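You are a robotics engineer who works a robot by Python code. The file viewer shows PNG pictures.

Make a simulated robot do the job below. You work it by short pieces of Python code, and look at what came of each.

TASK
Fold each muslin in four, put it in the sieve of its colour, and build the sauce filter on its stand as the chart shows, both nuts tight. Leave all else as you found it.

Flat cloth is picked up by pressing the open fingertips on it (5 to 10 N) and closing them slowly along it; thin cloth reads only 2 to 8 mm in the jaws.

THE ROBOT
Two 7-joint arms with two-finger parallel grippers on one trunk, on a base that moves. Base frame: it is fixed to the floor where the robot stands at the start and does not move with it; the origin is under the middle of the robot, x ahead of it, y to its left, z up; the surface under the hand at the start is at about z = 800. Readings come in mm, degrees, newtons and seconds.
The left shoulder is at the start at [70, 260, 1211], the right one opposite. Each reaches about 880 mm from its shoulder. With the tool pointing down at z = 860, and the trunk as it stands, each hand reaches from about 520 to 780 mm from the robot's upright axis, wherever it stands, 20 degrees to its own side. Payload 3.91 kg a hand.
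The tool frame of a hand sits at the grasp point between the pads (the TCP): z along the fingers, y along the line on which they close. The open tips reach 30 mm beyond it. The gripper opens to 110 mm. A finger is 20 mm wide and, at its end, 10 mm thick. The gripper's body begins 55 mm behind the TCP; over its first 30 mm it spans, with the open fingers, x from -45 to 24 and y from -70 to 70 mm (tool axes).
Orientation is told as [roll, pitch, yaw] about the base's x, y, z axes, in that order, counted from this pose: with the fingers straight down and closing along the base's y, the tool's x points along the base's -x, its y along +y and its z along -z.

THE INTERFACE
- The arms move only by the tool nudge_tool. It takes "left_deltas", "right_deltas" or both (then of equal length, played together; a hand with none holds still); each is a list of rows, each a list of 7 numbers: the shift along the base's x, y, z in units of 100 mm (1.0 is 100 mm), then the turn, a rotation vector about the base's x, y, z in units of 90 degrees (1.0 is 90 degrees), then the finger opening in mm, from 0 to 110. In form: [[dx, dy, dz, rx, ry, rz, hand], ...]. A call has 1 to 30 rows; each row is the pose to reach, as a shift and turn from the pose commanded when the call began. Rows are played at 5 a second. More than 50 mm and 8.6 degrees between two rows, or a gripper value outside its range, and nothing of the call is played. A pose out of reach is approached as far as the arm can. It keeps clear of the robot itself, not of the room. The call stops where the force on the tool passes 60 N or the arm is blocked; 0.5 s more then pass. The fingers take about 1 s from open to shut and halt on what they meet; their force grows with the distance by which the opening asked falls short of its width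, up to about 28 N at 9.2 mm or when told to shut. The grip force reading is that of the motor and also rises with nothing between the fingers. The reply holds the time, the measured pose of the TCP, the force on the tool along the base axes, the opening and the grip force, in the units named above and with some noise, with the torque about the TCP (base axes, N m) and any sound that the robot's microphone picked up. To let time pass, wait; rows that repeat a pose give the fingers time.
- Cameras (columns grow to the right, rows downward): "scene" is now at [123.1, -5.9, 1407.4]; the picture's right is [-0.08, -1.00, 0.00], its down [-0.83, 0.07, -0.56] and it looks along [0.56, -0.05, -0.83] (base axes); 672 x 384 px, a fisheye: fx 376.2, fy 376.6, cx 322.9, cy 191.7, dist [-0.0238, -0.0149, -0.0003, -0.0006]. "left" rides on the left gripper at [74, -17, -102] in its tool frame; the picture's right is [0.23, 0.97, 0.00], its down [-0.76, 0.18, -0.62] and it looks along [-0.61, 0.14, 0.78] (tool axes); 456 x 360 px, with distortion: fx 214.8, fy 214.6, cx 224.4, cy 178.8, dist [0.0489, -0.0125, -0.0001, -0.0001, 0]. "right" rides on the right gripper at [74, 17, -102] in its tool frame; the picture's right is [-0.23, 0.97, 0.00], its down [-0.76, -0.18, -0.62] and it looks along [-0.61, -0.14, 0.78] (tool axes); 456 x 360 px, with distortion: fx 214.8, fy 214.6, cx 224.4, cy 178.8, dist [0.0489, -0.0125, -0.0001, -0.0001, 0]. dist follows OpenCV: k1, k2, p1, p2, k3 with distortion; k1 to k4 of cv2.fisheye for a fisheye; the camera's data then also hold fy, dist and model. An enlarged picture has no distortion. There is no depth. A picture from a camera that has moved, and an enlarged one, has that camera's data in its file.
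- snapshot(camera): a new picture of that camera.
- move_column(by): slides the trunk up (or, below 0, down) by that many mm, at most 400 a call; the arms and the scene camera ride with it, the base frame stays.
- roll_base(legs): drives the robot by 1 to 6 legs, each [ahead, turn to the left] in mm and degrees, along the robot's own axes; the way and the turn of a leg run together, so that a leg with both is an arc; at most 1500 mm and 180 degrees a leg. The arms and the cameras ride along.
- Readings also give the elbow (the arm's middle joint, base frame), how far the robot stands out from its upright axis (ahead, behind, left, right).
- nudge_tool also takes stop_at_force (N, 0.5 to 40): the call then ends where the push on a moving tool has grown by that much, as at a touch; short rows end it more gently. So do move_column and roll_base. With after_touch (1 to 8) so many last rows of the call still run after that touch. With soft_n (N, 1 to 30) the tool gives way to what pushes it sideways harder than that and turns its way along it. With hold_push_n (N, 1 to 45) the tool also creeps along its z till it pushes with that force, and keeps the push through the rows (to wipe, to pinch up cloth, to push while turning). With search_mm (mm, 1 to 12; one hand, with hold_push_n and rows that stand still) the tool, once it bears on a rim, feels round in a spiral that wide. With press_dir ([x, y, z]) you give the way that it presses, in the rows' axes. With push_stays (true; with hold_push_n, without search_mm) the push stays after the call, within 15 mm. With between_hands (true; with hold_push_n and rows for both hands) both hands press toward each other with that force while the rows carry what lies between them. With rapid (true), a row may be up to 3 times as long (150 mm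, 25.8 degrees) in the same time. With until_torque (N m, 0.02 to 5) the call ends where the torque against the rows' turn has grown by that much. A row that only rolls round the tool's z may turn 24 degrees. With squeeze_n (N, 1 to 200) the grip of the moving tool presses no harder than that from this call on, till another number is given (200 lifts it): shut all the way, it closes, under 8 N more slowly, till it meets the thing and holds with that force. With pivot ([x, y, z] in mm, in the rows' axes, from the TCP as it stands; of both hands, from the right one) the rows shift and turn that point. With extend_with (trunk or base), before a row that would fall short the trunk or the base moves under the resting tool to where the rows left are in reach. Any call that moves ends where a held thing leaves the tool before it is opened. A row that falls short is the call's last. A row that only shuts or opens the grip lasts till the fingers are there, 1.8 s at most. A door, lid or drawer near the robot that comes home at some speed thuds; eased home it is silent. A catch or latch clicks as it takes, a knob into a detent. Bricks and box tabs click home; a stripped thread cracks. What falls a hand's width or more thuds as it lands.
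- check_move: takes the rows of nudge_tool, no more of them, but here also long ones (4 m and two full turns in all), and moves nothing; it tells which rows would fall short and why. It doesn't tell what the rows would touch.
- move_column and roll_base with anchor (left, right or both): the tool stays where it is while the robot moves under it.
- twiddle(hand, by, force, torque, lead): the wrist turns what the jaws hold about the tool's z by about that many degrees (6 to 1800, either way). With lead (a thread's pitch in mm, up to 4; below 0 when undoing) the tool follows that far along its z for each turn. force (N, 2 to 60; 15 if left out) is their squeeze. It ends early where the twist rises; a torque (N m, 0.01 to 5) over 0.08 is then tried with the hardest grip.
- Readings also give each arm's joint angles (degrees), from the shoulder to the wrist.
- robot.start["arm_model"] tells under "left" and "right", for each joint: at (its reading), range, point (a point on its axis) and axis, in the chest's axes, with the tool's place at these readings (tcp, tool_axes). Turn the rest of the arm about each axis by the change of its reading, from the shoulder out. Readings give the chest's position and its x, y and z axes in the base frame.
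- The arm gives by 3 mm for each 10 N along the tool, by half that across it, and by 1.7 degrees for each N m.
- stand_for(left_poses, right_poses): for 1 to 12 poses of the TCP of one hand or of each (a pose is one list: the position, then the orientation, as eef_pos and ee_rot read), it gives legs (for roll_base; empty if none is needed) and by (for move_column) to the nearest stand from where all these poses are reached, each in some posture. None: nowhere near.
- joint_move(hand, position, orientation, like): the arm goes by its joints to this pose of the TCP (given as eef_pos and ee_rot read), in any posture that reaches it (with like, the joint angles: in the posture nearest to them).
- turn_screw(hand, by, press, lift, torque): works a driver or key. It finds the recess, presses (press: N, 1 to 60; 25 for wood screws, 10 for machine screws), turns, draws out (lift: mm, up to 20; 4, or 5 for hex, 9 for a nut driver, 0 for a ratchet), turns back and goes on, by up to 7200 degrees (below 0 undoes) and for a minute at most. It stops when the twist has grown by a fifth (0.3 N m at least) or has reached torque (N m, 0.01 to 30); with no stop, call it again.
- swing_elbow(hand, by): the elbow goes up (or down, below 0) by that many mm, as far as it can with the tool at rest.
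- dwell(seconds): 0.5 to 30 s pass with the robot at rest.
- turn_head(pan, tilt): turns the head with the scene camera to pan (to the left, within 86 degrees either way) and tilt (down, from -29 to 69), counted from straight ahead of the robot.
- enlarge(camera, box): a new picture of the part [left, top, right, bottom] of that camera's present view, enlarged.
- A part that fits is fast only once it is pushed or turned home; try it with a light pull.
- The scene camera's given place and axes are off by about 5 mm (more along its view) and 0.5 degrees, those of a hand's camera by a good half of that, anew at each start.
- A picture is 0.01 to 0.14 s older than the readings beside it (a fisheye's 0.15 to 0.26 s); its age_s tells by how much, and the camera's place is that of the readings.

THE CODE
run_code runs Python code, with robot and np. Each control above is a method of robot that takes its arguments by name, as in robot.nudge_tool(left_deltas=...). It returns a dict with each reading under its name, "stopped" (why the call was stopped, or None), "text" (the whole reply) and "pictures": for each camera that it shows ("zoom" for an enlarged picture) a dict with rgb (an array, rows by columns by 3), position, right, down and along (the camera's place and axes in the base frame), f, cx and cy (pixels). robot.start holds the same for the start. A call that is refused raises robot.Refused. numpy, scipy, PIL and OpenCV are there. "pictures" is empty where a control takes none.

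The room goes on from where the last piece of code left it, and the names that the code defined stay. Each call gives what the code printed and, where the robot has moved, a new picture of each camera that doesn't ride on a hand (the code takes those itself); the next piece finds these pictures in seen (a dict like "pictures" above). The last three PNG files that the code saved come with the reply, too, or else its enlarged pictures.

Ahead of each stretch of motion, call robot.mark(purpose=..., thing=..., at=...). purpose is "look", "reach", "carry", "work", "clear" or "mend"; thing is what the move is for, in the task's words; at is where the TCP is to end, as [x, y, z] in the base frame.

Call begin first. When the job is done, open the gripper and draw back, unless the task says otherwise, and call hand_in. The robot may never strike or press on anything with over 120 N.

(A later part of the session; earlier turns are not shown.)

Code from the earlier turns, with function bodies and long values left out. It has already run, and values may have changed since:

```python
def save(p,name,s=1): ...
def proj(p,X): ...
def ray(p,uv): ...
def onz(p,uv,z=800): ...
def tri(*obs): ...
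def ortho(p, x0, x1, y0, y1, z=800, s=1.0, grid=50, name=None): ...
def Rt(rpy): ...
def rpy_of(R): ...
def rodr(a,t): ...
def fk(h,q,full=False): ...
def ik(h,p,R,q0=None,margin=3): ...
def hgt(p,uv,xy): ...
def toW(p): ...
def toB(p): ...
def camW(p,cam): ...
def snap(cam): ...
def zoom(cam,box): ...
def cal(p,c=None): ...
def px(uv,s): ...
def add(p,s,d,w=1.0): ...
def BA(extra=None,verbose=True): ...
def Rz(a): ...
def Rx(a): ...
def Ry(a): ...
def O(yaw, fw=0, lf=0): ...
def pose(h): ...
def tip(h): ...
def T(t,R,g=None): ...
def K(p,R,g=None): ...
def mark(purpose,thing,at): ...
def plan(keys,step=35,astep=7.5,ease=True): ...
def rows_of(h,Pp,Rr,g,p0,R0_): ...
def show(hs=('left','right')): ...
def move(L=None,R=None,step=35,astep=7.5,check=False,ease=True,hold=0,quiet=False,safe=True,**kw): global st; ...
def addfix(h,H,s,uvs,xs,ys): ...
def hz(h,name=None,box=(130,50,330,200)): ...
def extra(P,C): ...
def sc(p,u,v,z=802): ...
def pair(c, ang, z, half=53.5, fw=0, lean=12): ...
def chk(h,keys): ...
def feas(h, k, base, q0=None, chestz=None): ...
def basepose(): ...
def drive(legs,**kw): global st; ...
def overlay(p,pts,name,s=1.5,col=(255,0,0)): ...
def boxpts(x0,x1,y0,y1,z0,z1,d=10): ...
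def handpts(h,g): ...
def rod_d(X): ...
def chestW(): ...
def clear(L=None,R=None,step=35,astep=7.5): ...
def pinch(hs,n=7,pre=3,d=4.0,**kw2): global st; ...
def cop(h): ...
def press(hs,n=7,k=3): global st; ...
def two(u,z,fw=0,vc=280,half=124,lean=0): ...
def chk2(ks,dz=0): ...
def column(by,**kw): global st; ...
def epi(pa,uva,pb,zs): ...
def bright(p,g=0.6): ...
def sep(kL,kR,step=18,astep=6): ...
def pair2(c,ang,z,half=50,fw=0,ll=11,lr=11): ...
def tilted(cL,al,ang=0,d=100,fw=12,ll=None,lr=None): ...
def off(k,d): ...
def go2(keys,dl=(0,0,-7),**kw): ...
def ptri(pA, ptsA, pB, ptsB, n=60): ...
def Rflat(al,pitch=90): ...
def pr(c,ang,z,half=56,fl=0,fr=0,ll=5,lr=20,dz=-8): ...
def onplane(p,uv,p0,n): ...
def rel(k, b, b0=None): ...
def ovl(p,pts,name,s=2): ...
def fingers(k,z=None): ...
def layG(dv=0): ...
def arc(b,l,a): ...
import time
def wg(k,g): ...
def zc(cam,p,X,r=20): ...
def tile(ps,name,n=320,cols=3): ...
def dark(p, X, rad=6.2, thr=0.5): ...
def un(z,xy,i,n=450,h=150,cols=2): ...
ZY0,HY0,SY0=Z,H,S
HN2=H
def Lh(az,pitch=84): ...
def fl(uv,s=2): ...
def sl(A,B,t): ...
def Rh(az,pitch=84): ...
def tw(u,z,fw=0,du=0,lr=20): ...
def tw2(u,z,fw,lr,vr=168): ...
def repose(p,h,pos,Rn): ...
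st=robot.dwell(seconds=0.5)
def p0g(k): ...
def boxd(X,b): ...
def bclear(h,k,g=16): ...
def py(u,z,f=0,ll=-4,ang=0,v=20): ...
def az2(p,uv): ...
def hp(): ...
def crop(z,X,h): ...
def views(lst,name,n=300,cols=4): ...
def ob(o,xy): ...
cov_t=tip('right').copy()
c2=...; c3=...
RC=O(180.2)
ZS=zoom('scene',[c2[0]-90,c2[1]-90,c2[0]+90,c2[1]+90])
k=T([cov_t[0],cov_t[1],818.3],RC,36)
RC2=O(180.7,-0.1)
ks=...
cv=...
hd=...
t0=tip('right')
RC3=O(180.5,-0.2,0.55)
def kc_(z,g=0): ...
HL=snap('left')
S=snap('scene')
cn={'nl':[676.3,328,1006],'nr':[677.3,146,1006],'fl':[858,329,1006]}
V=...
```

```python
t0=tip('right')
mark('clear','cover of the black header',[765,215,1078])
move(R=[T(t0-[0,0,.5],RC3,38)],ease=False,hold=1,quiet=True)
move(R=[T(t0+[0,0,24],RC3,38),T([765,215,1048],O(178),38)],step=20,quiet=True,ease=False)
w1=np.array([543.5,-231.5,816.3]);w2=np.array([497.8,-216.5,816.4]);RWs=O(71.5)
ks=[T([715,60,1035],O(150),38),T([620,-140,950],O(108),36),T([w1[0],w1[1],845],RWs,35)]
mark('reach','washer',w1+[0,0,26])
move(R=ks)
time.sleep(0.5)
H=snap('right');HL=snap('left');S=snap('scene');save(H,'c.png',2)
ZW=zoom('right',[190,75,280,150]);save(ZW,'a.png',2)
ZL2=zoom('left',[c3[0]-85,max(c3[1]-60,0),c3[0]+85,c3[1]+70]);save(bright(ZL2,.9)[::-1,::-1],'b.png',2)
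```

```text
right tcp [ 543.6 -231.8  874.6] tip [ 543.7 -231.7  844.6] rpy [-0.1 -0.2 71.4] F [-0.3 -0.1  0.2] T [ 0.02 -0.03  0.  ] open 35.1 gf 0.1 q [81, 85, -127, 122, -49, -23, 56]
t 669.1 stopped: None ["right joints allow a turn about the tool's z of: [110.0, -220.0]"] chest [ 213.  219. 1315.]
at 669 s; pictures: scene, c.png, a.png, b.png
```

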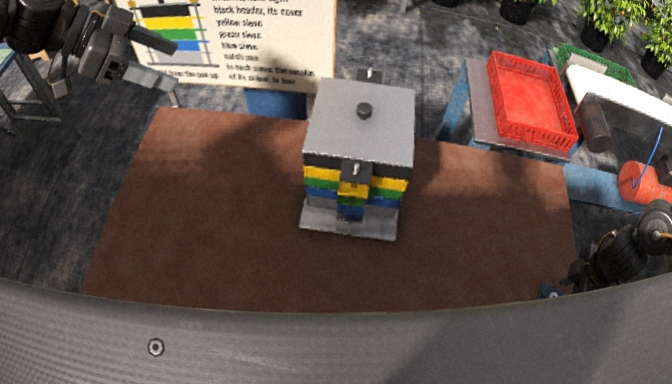

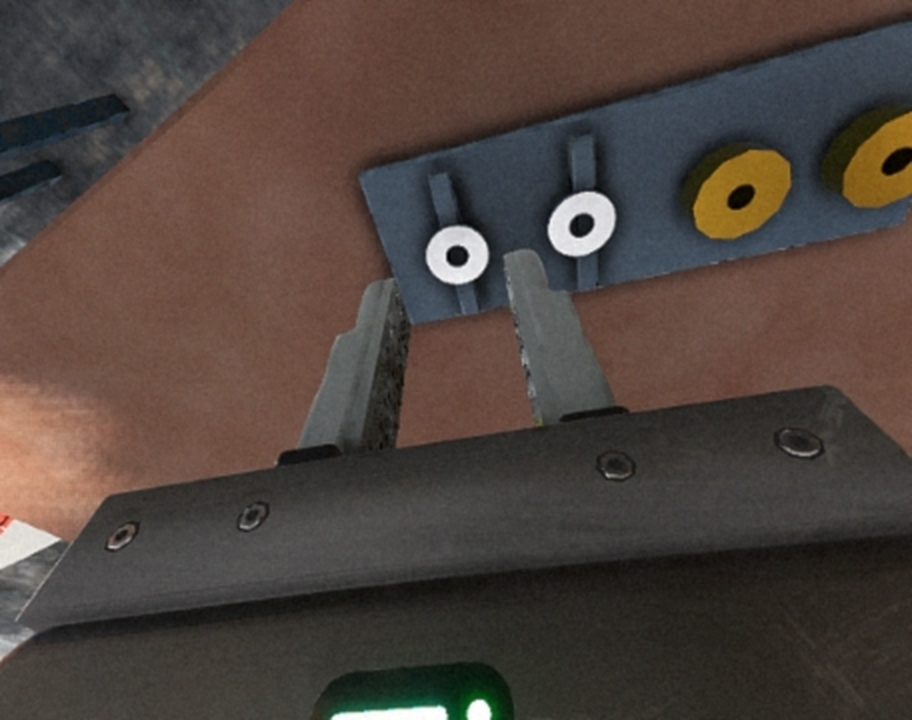

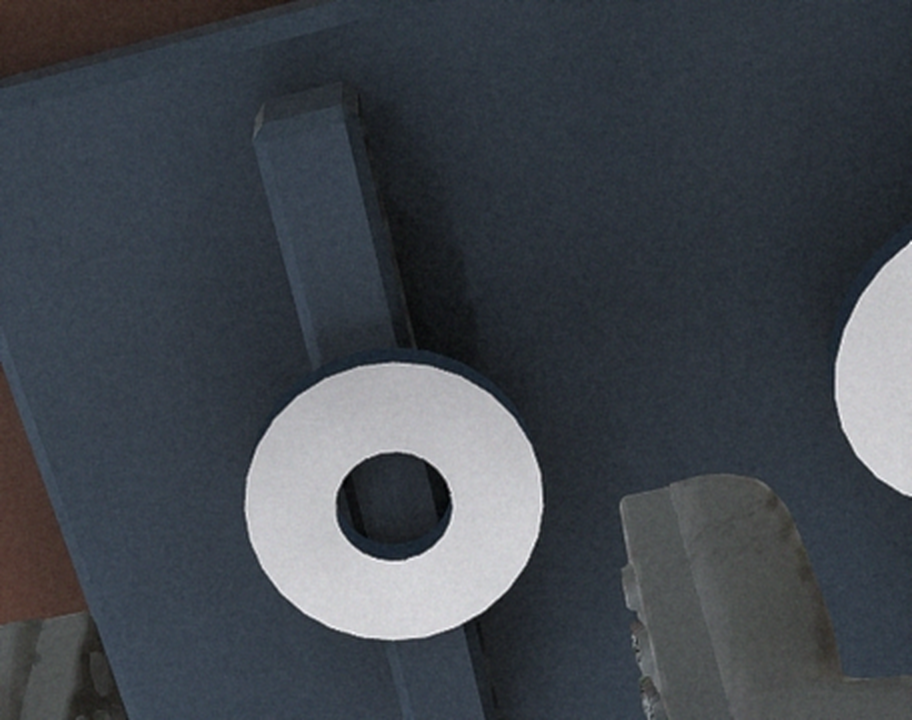

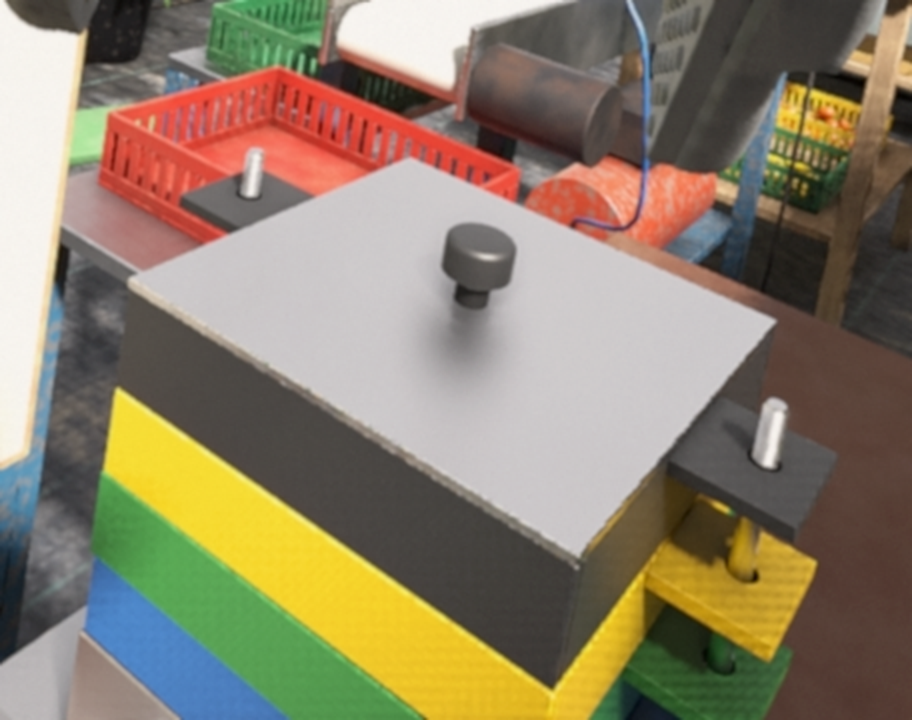

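```python
cH,cW=cal(H),cal(ZW);c0,cY,cN=cal(ZY0),cal(HY0),cal(HN2)
print('w1',tri((cW,px((394.5,505),2)),(c0,px((793,238),1.4))))
print('w2',tri((cH,px((582,224),2)),(c0,px((793,328),1.4)),(cY,px((443,57),2))))
print('n1',tri((cH,px((741,196),2)),(c0,px((794,426),1.4)),(cY,px((480,149),2)),(cN,px((73,146),2))))
print('tray corner',tri((cH,px((361,176),2)),(c0,px((859,218),1.4))),tri((cN,px((312,153),2)),(c0,px((680,567),1.4)),(cY,px((476,252),2))))
for z in (814,816,818): print(z,onz(cW,px((394.5,505),2),z).round(1),onz(cH,px((582,224),2),z).round(1),'dia',np.linalg.norm(onz(cW,px((246,503),2),z)-onz(cW,px((543,497),2),z)).round(1),np.linalg.norm(onz(cW,px((337,505),2),z)-onz(cW,px((452,505),2),z)).round(1))
a=onz(cW,px((394,362),2),816);print('thick',onplane(cW,px((394,348),2),a,Rz(71.5)[:,0]).round(1),a.round(1))
a=onz(cW,px((300,125),2),813.5);print('rib',onplane(cW,px((303,88),2),a,Rz(71.5)[:,0]).round(1),a.round(1))
c5=proj(cal(S),[w1])[0];print(c5);Z5=zoom('scene',[c5[0]-20,c5[1]-20,c5[0]+20,c5[1]+20]);ovl(Z5,np.array([w1]),'a.png',1.2)
```

```text
w1 (array([ 543.3, -229.9,  816.5]), [0.0, 0.0])
w2 (array([ 497.8, -216.5,  816.4]), [0.1, 0.4, 0.3])
n1 (array([ 449.1, -199.6,  821.4]), [0.1, 0.5, 0.4, 0.1])
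tray corner (array([ 560.1, -271.2,  805.3]), [0.0, 0.0]) (array([ 393.9, -145.1,  802.9]), [0.5, 0.9, 0.5])
814 [ 543.9 -228.8  814. ] [ 497.5 -215.3  814. ] dia 24.3 9.4
816 [ 543.4 -229.7  816. ] [ 497.6 -216.3  816. ] dia 24.0 9.3
818 [ 543.  -230.5  818. ] [ 497.7 -217.3  818. ] dia 23.7 9.2
thick [ 537.3 -239.9  813.2] [ 537.3 -239.9  816. ]
rib [ 534.5 -258.   804. ] [ 534.5 -258.   813.5]
[554.0018407 296.8249645]
at 669 s; pictures: a.png
```

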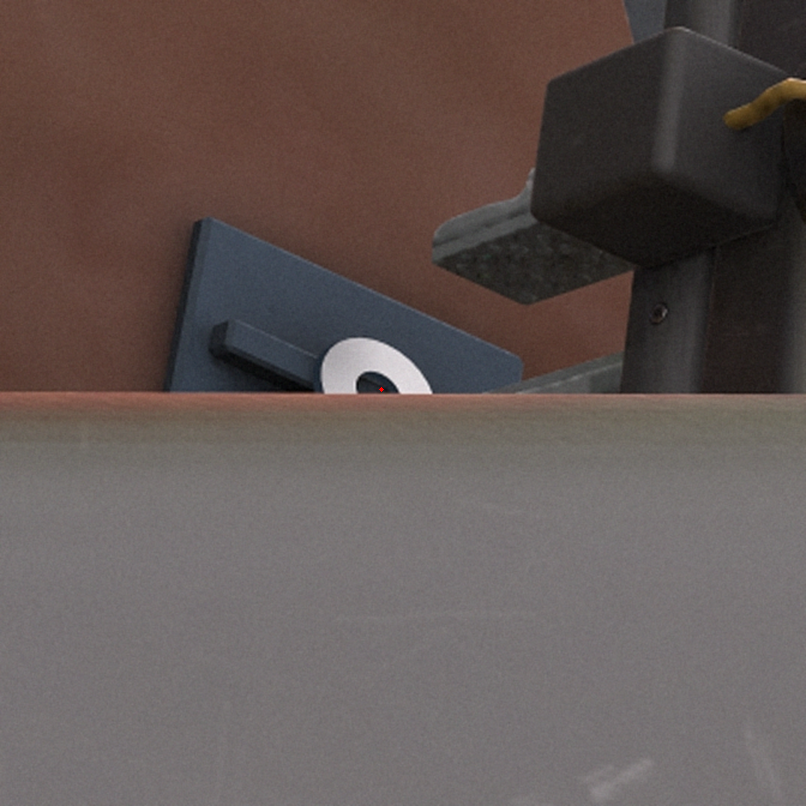

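```python
w1=np.array([543.3,-229.9,816.4])
k=T([w1[0],w1[1],810.3],RWs,33)
move(R=[k],step=13,quiet=True)
move(R=[wg(k,0)],ease=False,hold=1)
time.sleep(0.3);ZW=zoom('right',[190,95,262,160]);save(ZW,'a.png',2)
gp,gR=pose('right');print((w1-gp)@gR)
```

```text
right tcp [ 543.2 -229.1  840.5] tip [ 543.3 -229.3  810.5] rpy [-0.3  0.2 71.5] F [ 0.2 -0.  -0.1] T [ 0.01  0.04 -0.01] open 23.1 gf 27.8 q [71, 81, -124, 117, -42, -24, 54]
t 671.0 stopped: None ["right joints allow a turn about the tool's z of: [110.0, -220.0]"] chest [ 213.  219. 1314.]
[ 0.61479681 -0.25377954 24.10395207]
at 671 s; pictures: scene, a.png
```

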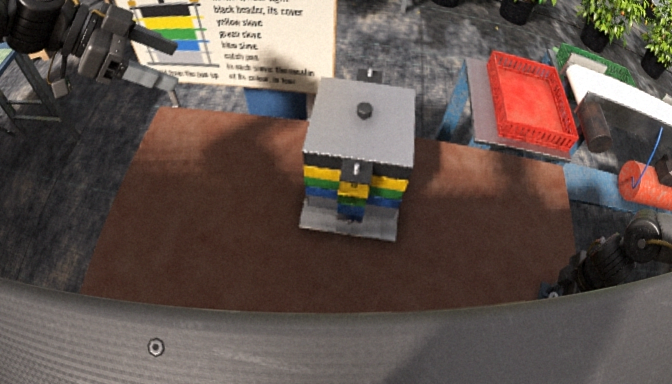

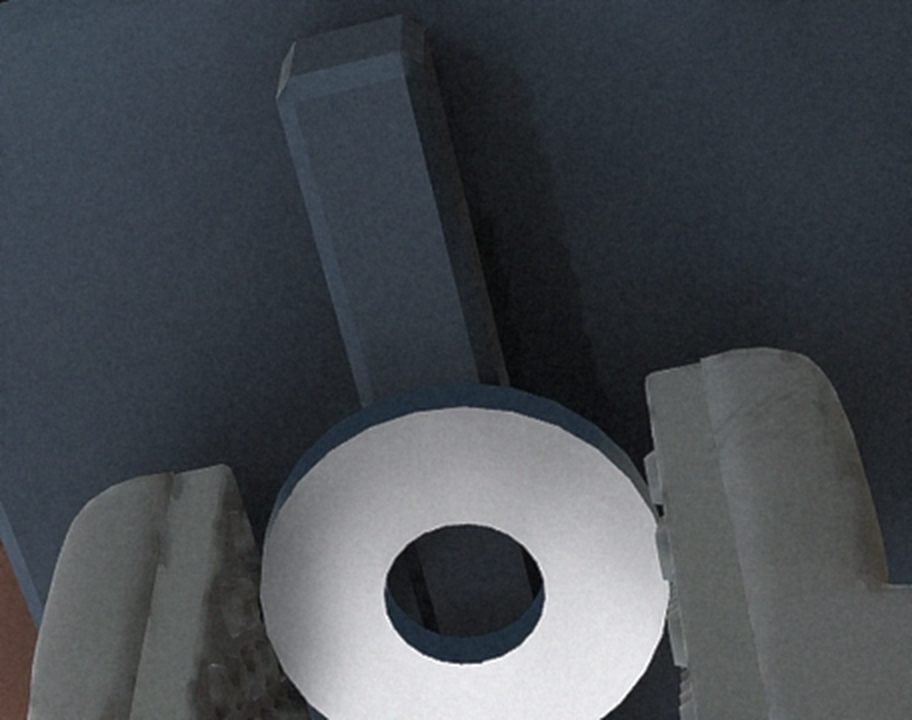

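```python
def intool(z,uv,zt):
    p,R=pose('right');X=onplane(cal(z),uv,p+R[:,2]*zt,R[:,2]);return (X-p)@R
WT=intool(ZW,px((465,593),2),24.1);print(WT)
RR_=O(180)
ks=[T([545,-227,865],RWs,0),T([670,-110,985],O(115),0),T([840,90,1046],O(160),0),T([882,205,1044],O(178),0),T([883.3-WT[0],236.7,1038],RR_,0),T([883.3-WT[0],236.7,1030],RR_,0)]
clear(R=ks)
if move(R=ks,check=True):
    mark('carry','washer',[883,236.7,1037])
    move(R=ks)
    time.sleep(0.7)
    H=snap('right');HL=snap('left');S=snap('scene');p,R=pose('right');wc=p+R@WT;print(wc)
    ZW=zoom('right',[190,105,262,170]);save(ZW,'b.png',2)
    V=views([('scene',S,wc-[0,0,6],70),('left',HL,wc-[0,0,6],160)],'a.png',480,2)
```

```text
[ 0.15288323 -0.43357308 24.1       ]
right rod-hand 0 (row 20) rod-arm 221 (row 20) zmin 829 ikerr 0.0 [  99.   -6. -123.   41.  -73.   31.  -31.]
21 rows: every row is in reach
right tcp [ 883.7  235.8 1059.8] tip [ 883.7  235.7 1029.8] rpy [   0.2    0.1 -179.7] F [-0.3 -0.2  0.2] T [ 0.03 -0.03  0.01] open 22.9 gf 28.1 q [101, -5, -129, 46, -67, 35, -26]
t 676.6 stopped: None ["right joints allow a turn about the tool's z of: [210.0, -160.0]"] chest [ 213.  219. 1315.]
[ 883.88884805  236.18657464 1035.69893691]
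at 677 s; pictures: scene, b.png, a.png
```

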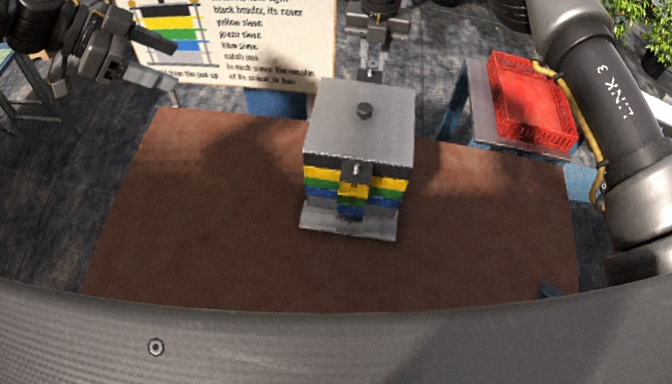

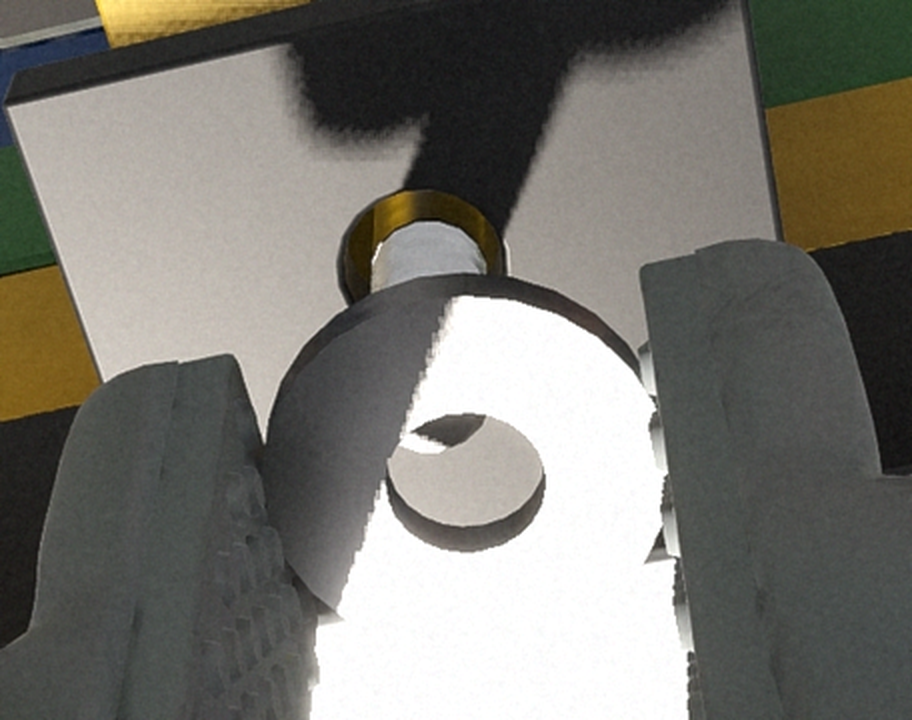

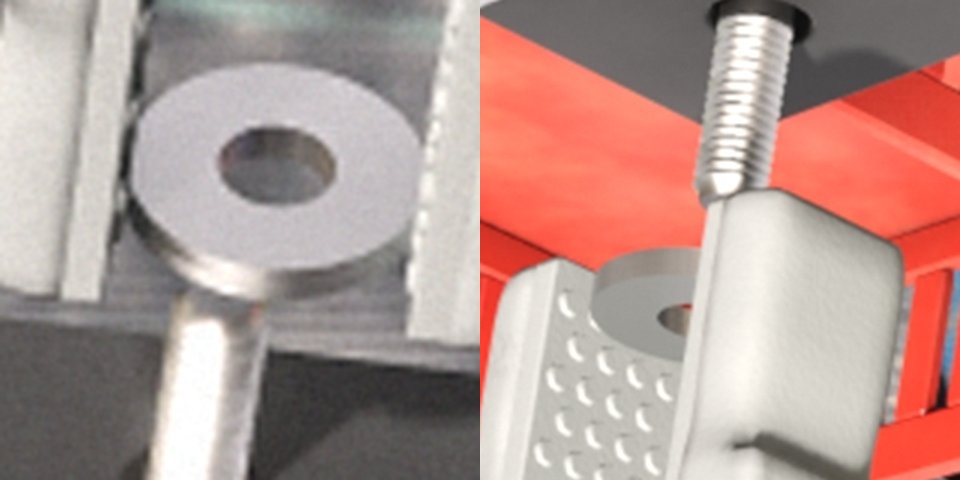

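```python
def vplane(o):
    c_,d=ray(*o);n=np.array([-d[1],d[0]]);n/=np.linalg.norm(n);return n,n@c_[:2]
def vtri(obs):
    Ps=[vplane(o) for o in obs];A=np.array([p[0] for p in Ps]);b=np.array([p[1] for p in Ps]);x=np.linalg.lstsq(A,b,rcond=None)[0];return x.round(1),(A@x-b).round(1)
rod=vtri([ob(V[0],(203,470)),ob(V[0],(219,330)),ob(V[1],(757,25)),ob(V[1],(734,175))]);print('rod',rod)
ws=vtri([ob(V[0],(278,166)),ob(V[1],(699,322))]);print('washer',ws, tri(ob(V[0],(278,166)),ob(V[1],(699,322))))
cW=cal(ZW)
print('R cam: washer',onz(cW,px((466,482),2),wc[2]).round(1),'lug hole',onz(cW,px((423,262),2),1004).round(1),'rod base',onz(cW,px((429,270),2),1005).round(1))
ovl(ZW,np.array([[883.5+4*np.cos(a),236.7+4*np.sin(a),z] for a in np.linspace(0,6.28,17) for z in (1004,1025.5)]),'b.png',2)
```

```text
rod (array([883.7, 236.8]), array([ 0.2, -0.2,  0. , -0. ]))
washer (array([884.3, 234.3]), array([0., 0.])) (array([ 884. ,  234.3, 1038. ]), [0.4, 0.4])
R cam: washer [ 884.5  235.7 1035.7] lug hole [ 884.2  238.5 1004. ] rod base [ 884.   238.1 1005. ]
at 677 s; pictures: b.png
```

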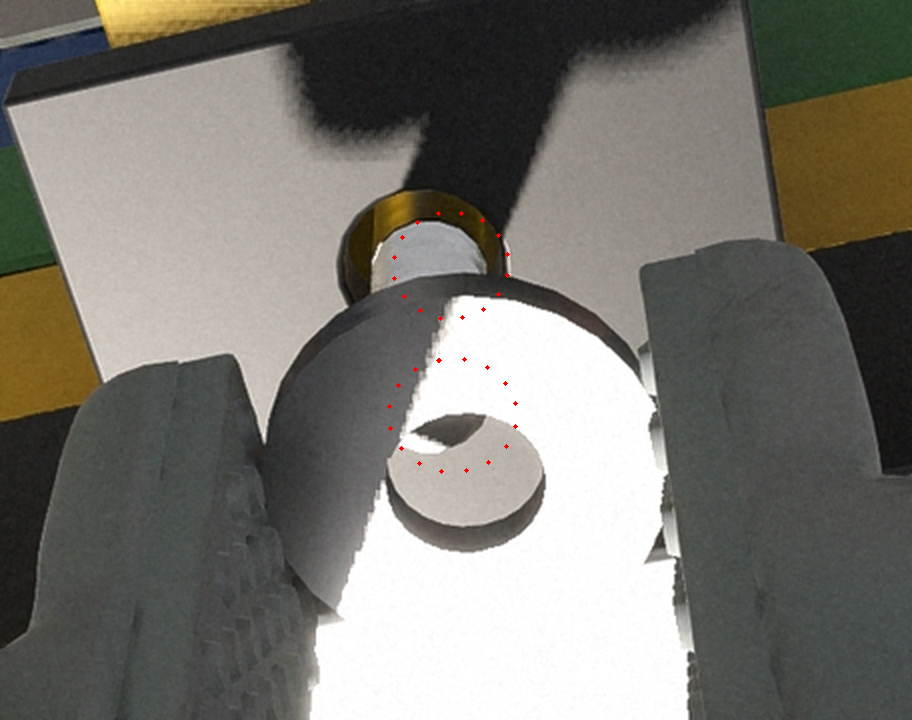

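```python
t0=tip('right');RR_=O(180.3)
def kw_(z,g=0): return T([t0[0]-0.5,t0[1]+2.5,z],RR_,g)
move(R=[kw_(1027),kw_(1024.5)],step=2.5,ease=False,hold=1)
time.sleep(0.3)
HL=snap('left');S=snap('scene');p,R=pose('right');wc=p+R@WT
V=views([('scene',S,wc-[0,0,6],70),('left',HL,wc-[0,0,6],160)],'a.png',480,2)
ZW=zoom('right',[190,105,262,170]);save(ZW,'b.png',2)
```

```text
right tcp [ 883.1  238.7 1055.2] tip [ 883.1  238.9 1025.2] rpy [  -0.3    0.  -179.7] F [-0.2 -0.4  0.3] T [ 0.06 -0.01 -0.01] open 22.9 gf 27.6 q [101, -5, -128, 46, -67, 35, -26]
t 678.2 stopped: None ["right joints allow a turn about the tool's z of: [210.0, -160.0]"] chest [ 213.  219. 1315.]
at 678 s; pictures: scene, a.png, b.png
```

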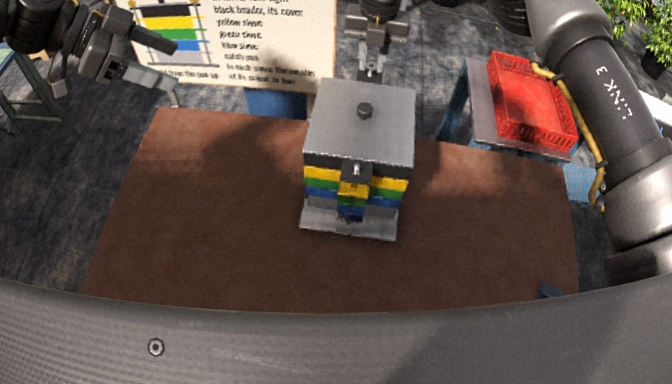

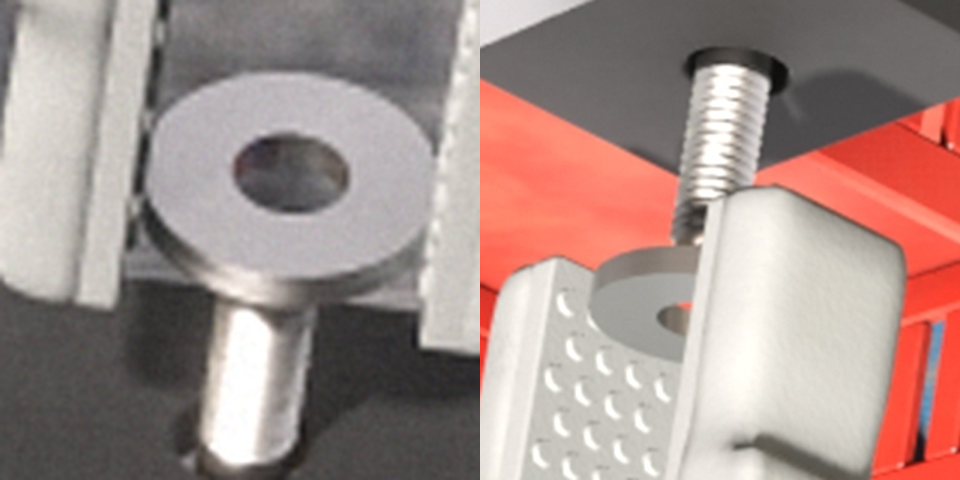

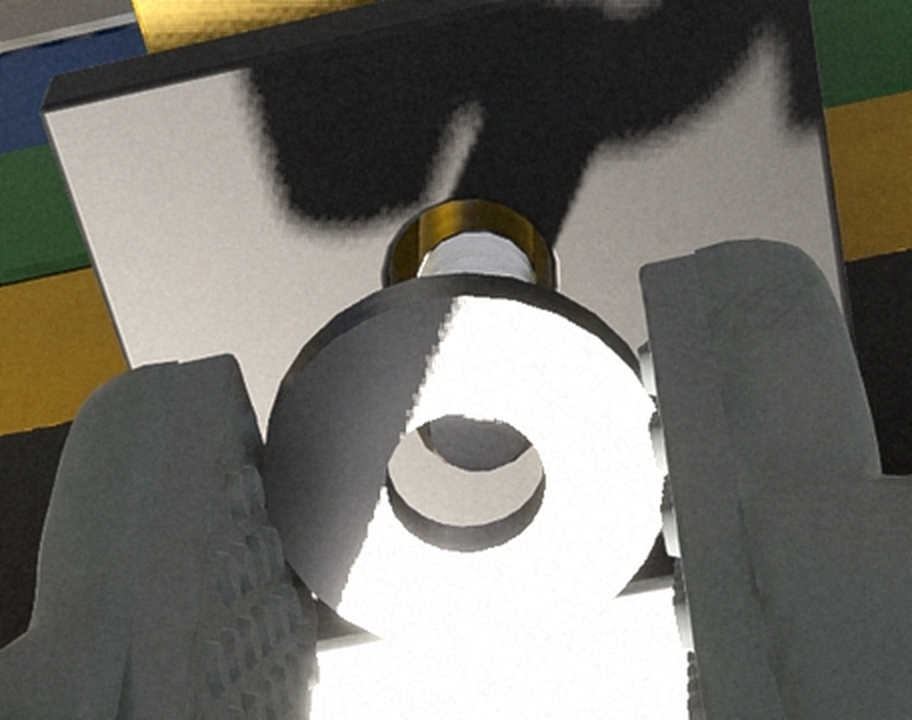

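```python
move(R=[kw_(1006.5)],step=3,ease=False,stop_at_force=4)
time.sleep(0.4)
HL=snap('left');S=snap('scene');p,R=pose('right');wc=p+R@WT
V=views([('scene',S,wc+[0,0,4],70),('left',HL,wc+[0,0,4],160)],'a.png',480,2)
ZW=zoom('right',[190,105,262,170]);save(ZW,'b.png',2)
```

```text
right tcp [ 883.1  238.7 1036.4] tip [ 883.2  238.6 1006.4] rpy [   0.2    0.1 -179.7] F [-0.1 -0.3  0. ] T [ 0.05 -0.    0.  ] open 22.9 gf 28.1 q [99, -6, -129, 45, -66, 34, -26]
t 679.9 stopped: None ["right joints allow a turn about the tool's z of: [220.0, -160.0]"] chest [ 213.  219. 1315.]
at 680 s; pictures: scene, a.png, b.png
```

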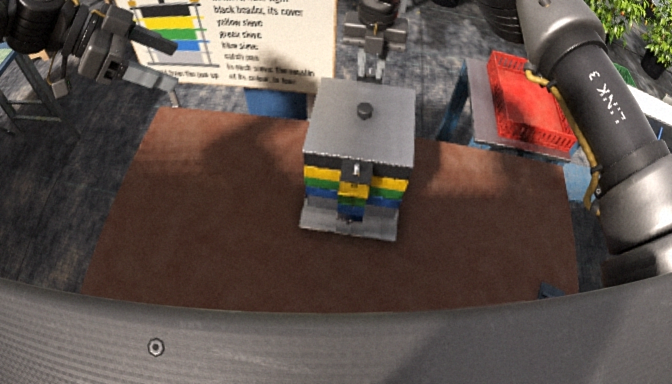

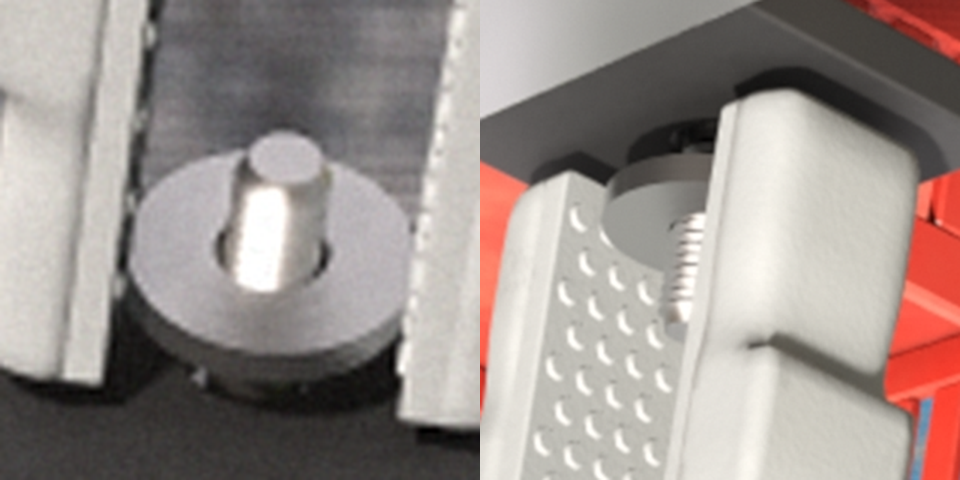

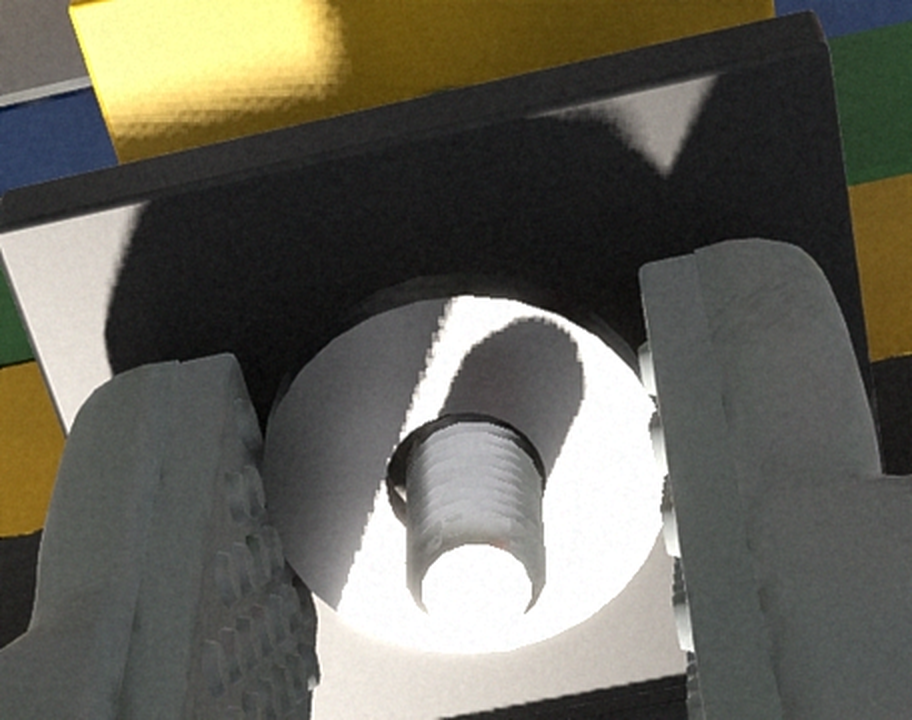

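```python
t0=tip('right');print('rod in hand terms',onplane(cal(ZW),px((477,592),2),[0,0,1025.3],[0,0,1]))
RHr=onplane(cal(ZW),px((477,592),2),[0,0,1025.3],[0,0,1])
mark('clear','washer',[883,225,1072])
move(R=[T([t0[0],t0[1],1005],RR_,33)],ease=False,hold=1,quiet=True)
move(R=[T([t0[0],t0[1],1030],RR_,33),T([882,228,1042],O(179),33)],step=18,quiet=True,ease=False)
time.sleep(0.2);ZW=zoom('right',[185,70,275,150]);save(ZW,'b.png',2)
w2=np.array([497.7,-216.5,816.4])
ks=[T([830,90,1042],O(158),33),T([630,-110,970],O(112),33),T([w2[0],w2[1],845],RWs,33)]
mark('reach','washer',w2+[0,0,24])
move(R=ks)
time.sleep(0.4)
H=snap('right');ZW=zoom('right',[190,75,280,150]);save(ZW,'a.png',2)
print(dark(ZW,w2,4.6),onz(cal(ZW),dark(ZW,w2,4.6),816.4))
```

```text
rod in hand terms [ 884.44863856  237.98890335 1025.3       ]
right tcp [ 497.3 -216.8  874.3] tip [ 497.3 -216.9  844.3] rpy [-0.1  0.2 71.4] F [-0.3 -0.2  0.3] T [ 0.03 -0.03  0.  ] open 33.0 gf 0.1 q [76, 88, -128, 129, -46, -30, 58]
t 686.3 stopped: None ["right joints allow a turn about the tool's z of: [110.0, -230.0]"] chest [ 213.  219. 1314.]
[187.87996756 253.27007299] [ 498.43498398 -215.88526902  816.4       ]
at 686 s; pictures: scene, b.png, a.png
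```

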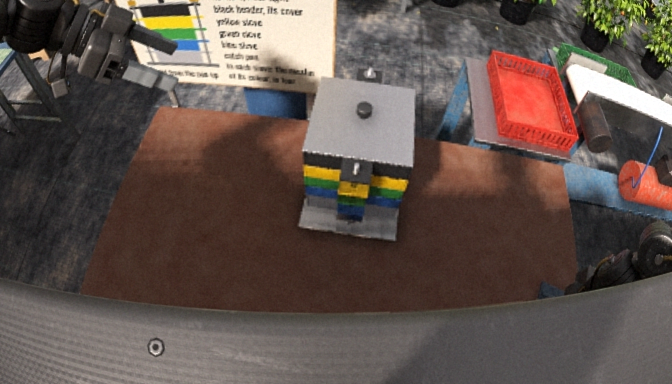

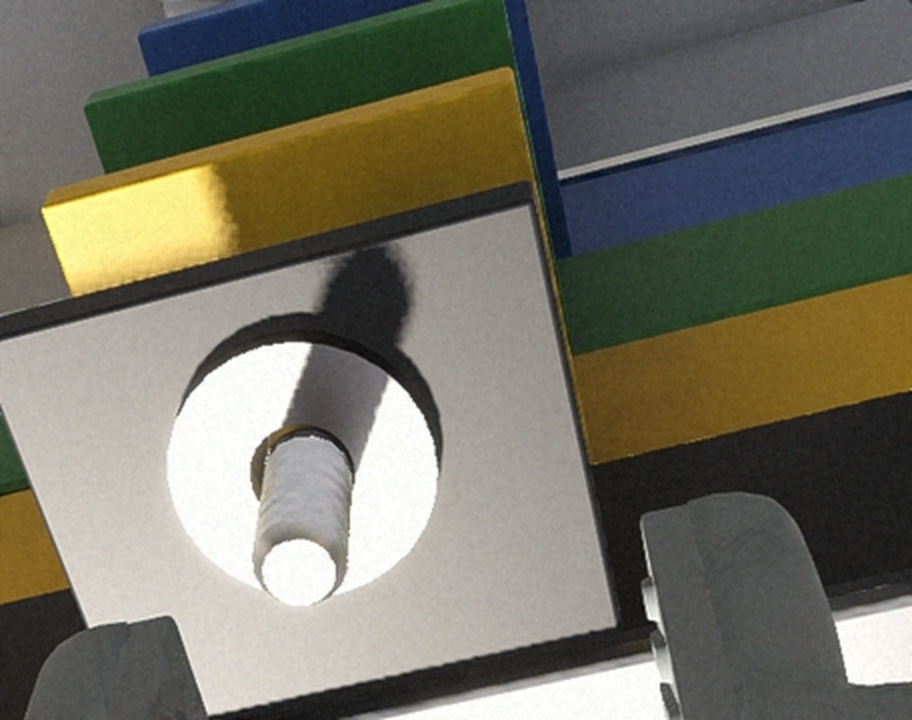

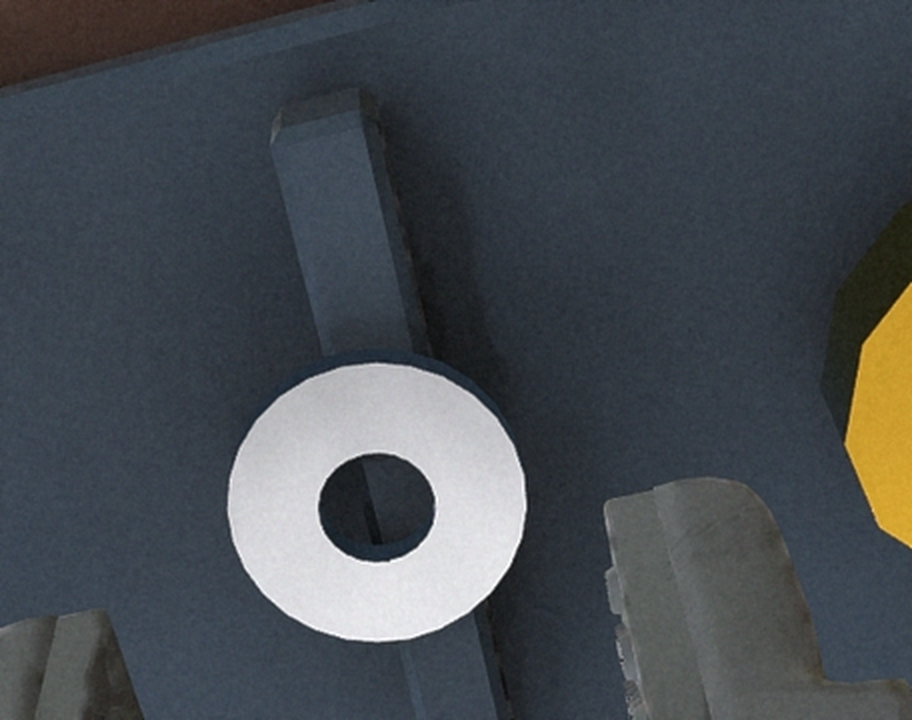

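```python
w2=np.array([498.3,-216.0,816.4])
k=T([w2[0],w2[1],810.3],RWs,33)
move(R=[k],step=13,quiet=True)
move(R=[wg(k,0)],ease=False,hold=1)
time.sleep(0.3);ZW=zoom('right',[190,105,262,170])
p,R=pose('right');zt=((w2-p)@R)[2];WT=intool(ZW,dark(ZW,w2,4.6),zt);print(WT)
RR_=O(180)
ks=[T([500,-212,865],RWs,0),T([560,-70,985],O(115),0),T([630,110,1044],O(160),0),T([649,208,1043],O(178),0),T([651.4-WT[0],237.0,1037],RR_,0),T([651.4-WT[0],237.0,1027],RR_,0)]
if 22<st['right_opening']<25 and move(R=ks,check=True):
    mark('carry','washer',[651.5,237,1036])
    move(R=ks)
    time.sleep(0.8)
    H=snap('right');HL=snap('left');S=snap('scene');p,R=pose('right');wc=p+R@WT;print(wc)
    ZW=zoom('right',[190,105,262,170]);save(ZW,'b.png',2)
    V=views([('scene',S,wc-[0,0,6],90),('left',HL,wc-[0,0,6],160)],'a.png',480,2)
```

```text
right tcp [ 497.7 -215.6  840.5] tip [ 497.6 -215.4  810.5] rpy [ 0.2 -0.3 71.5] F [ 0.2 -0.2  0. ] T [ 0.03  0.04 -0.01] open 22.9 gf 28.5 q [65, 84, -123, 124, -38, -30, 54]
t 688.5 stopped: None ["right joints allow a turn about the tool's z of: [110.0, -220.0]"] chest [ 213.  218. 1315.]
[ 0.78027868 -0.40310595 24.09620725]
19 rows: right hand would fall short: row 5, 6, 7, 8, 9, 10, 11, 12, 13, 14, 15, 16 (row 5: joint 4 at its end (1 is at the shoulder); short by 3.0 mm and 1.0 degrees; another posture of the arm reaches the last pose; with extend_with the robot looks for a place from which the rows are in reach)
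at 689 s; pictures: scene, 2025_zoom.png
```

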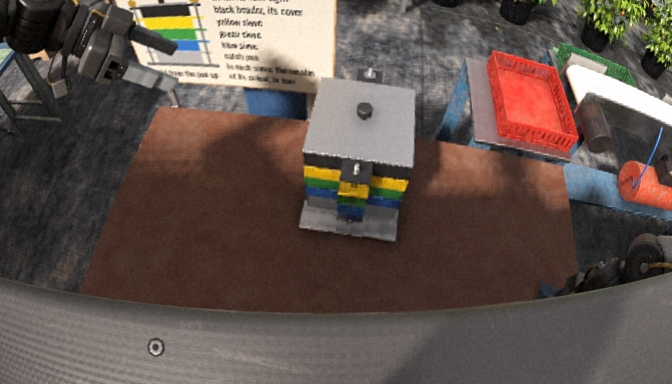

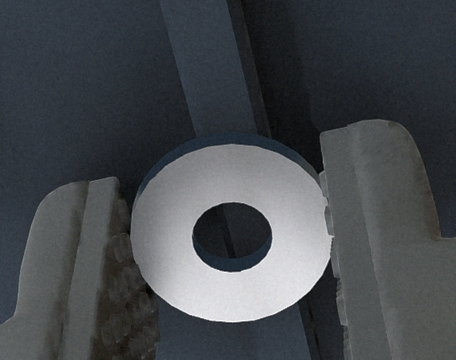

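```python
ks=[T([512,-215,858],RWs,0),T([650,-115,965],O(115),0),T([690,75,1040],O(160),0),T([660,205,1043],O(178),0),T([651.4-WT[0],237.0,1037],RR_,0),T([651.4-WT[0],237.0,1027],RR_,0)]
if move(R=ks,check=True):
    mark('carry','washer',[651.5,237,1036])
    move(R=ks)
    time.sleep(0.8)
    H=snap('right');HL=snap('left');S=snap('scene');p,R=pose('right');wc=p+R@WT;print(wc)
    ZW=zoom('right',[190,105,262,170]);save(ZW,'b.png',2)
    V=views([('scene',S,wc-[0,0,6],90),('left',HL,wc-[0,0,6],160)],'a.png',480,2)
```

```text
20 rows: every row is in reach
right tcp [ 650.8  237.1 1056.8] tip [ 650.8  237.2 1026.8] rpy [ -0.1  -0.  179.8] F [-0.1 -0.3 -0.1] T [ 0.02 -0.02 -0.01] open 22.9 gf 28.0 q [106, 7, -111, 113, -67, 8, 25]
t 693.2 stopped: None ["right joints allow a turn about the tool's z of: [150.0, -200.0]"] chest [ 213.  219. 1314.]
[ 651.60112205  237.56480034 1032.704533  ]
at 693 s; pictures: scene, b.png, a.png
```

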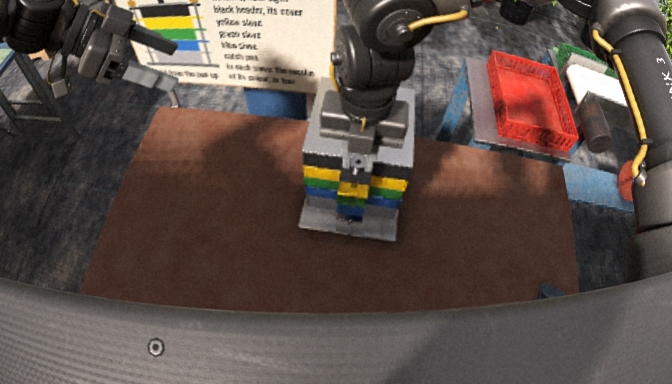

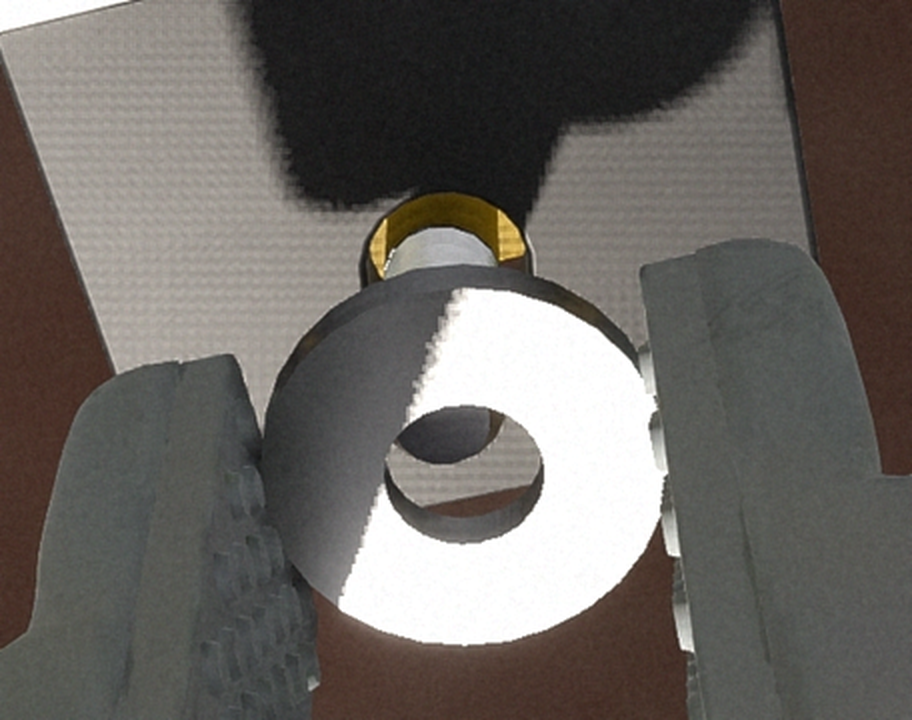

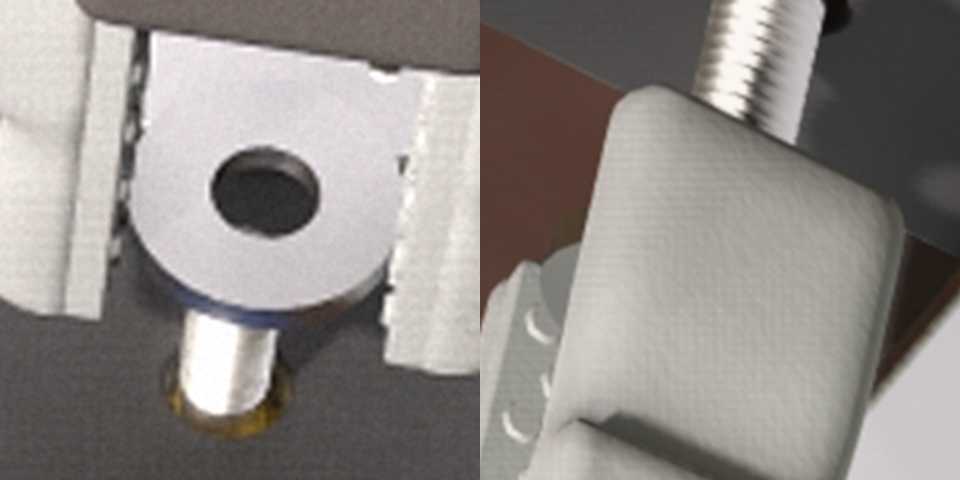

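```python
cW=cal(ZW)
for zr in (1024,1025.3): print(zr,'rod',onz(cW,px((443,418),2),zr).round(1),'washer',onz(cW,px((464,474),2),wc[2]).round(1))
print('lug hole',onz(cW,px((448,268),2),1004).round(1))
rod=vtri([ob(V[0],(226,400)),ob(V[0],(231,330)),ob(V[1],(767,5)),ob(V[1],(750,110))]);print('rod',rod)
n,b=vplane(ob(V[0],(265,192)));print('scene: washer off rod',(b-n@rod[0]).round(2),n.round(2))
# left finger's outer face: edge mid-line seen from the left camera
a=onplane(*ob(V[1],(604,140)),[0,tip('right')[1]+21,0],[0,1,0]);b_=onplane(*ob(V[1],(893,290)),[0,tip('right')[1]+17,0],[0,1,0]);print(a.round(1),b_.round(1))
print('washer scene x R',tri(ob(V[0],(265,192)),(cW,px((464,474),2))))
```

```text
1024 rod [ 651.3  238.6 1024. ] washer [ 652.1  237.1 1032.7]
1025.3 rod [ 652.   238.4 1025.3] washer [ 652.1  237.1 1032.7]
lug hole [ 651.8  238.2 1004. ]
rod (array([651.5, 237.1]), array([ 0.2, -0.2,  0.2, -0.2]))
scene: washer off rod -1.0 [-0.  1.]
[ 638.6  258.2 1034.7] [ 661.2  254.2 1033.2]
washer scene x R (array([ 652.5,  236.6, 1033.3]), [0.5, 0.5])
at 693 s; pictures: none, as the robot has not moved
```

```python
t0=tip('right');RR_=O(179.8)
def kw_(z,g=0): return T([t0[0]-0.4,t0[1]+1.2,z],RR_,g)
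move(R=[kw_(1025),kw_(1006)],step=2.5,ease=False,stop_at_force=4)
time.sleep(0.4)
HL=snap('left');S=snap('scene');p,R=pose('right');wc=p+R@WT;print(wc)
V=views([('scene',S,wc+[0,0,4],90),('left',HL,wc+[0,0,4],160)],'a.png',480,2)
ZW=zoom('right',[190,105,262,170]);save(ZW,'b.png',2)
```

```text
right tcp [ 650.6  238.7 1035.8] tip [ 650.6  238.8 1005.8] rpy [ -0.1  -0.  179.8] F [ 0.  -0.3 -0.1] T [ 0.05 -0.    0.  ] open 22.9 gf 27.9 q [104, 6, -112, 112, -66, 5, 24]
t 695.3 stopped: None ["right joints allow a turn about the tool's z of: [150.0, -200.0]"] chest [ 213.  219. 1314.]
[ 651.35824833  239.17446252 1011.704533  ]
at 695 s; pictures: scene, a.png, b.png
```

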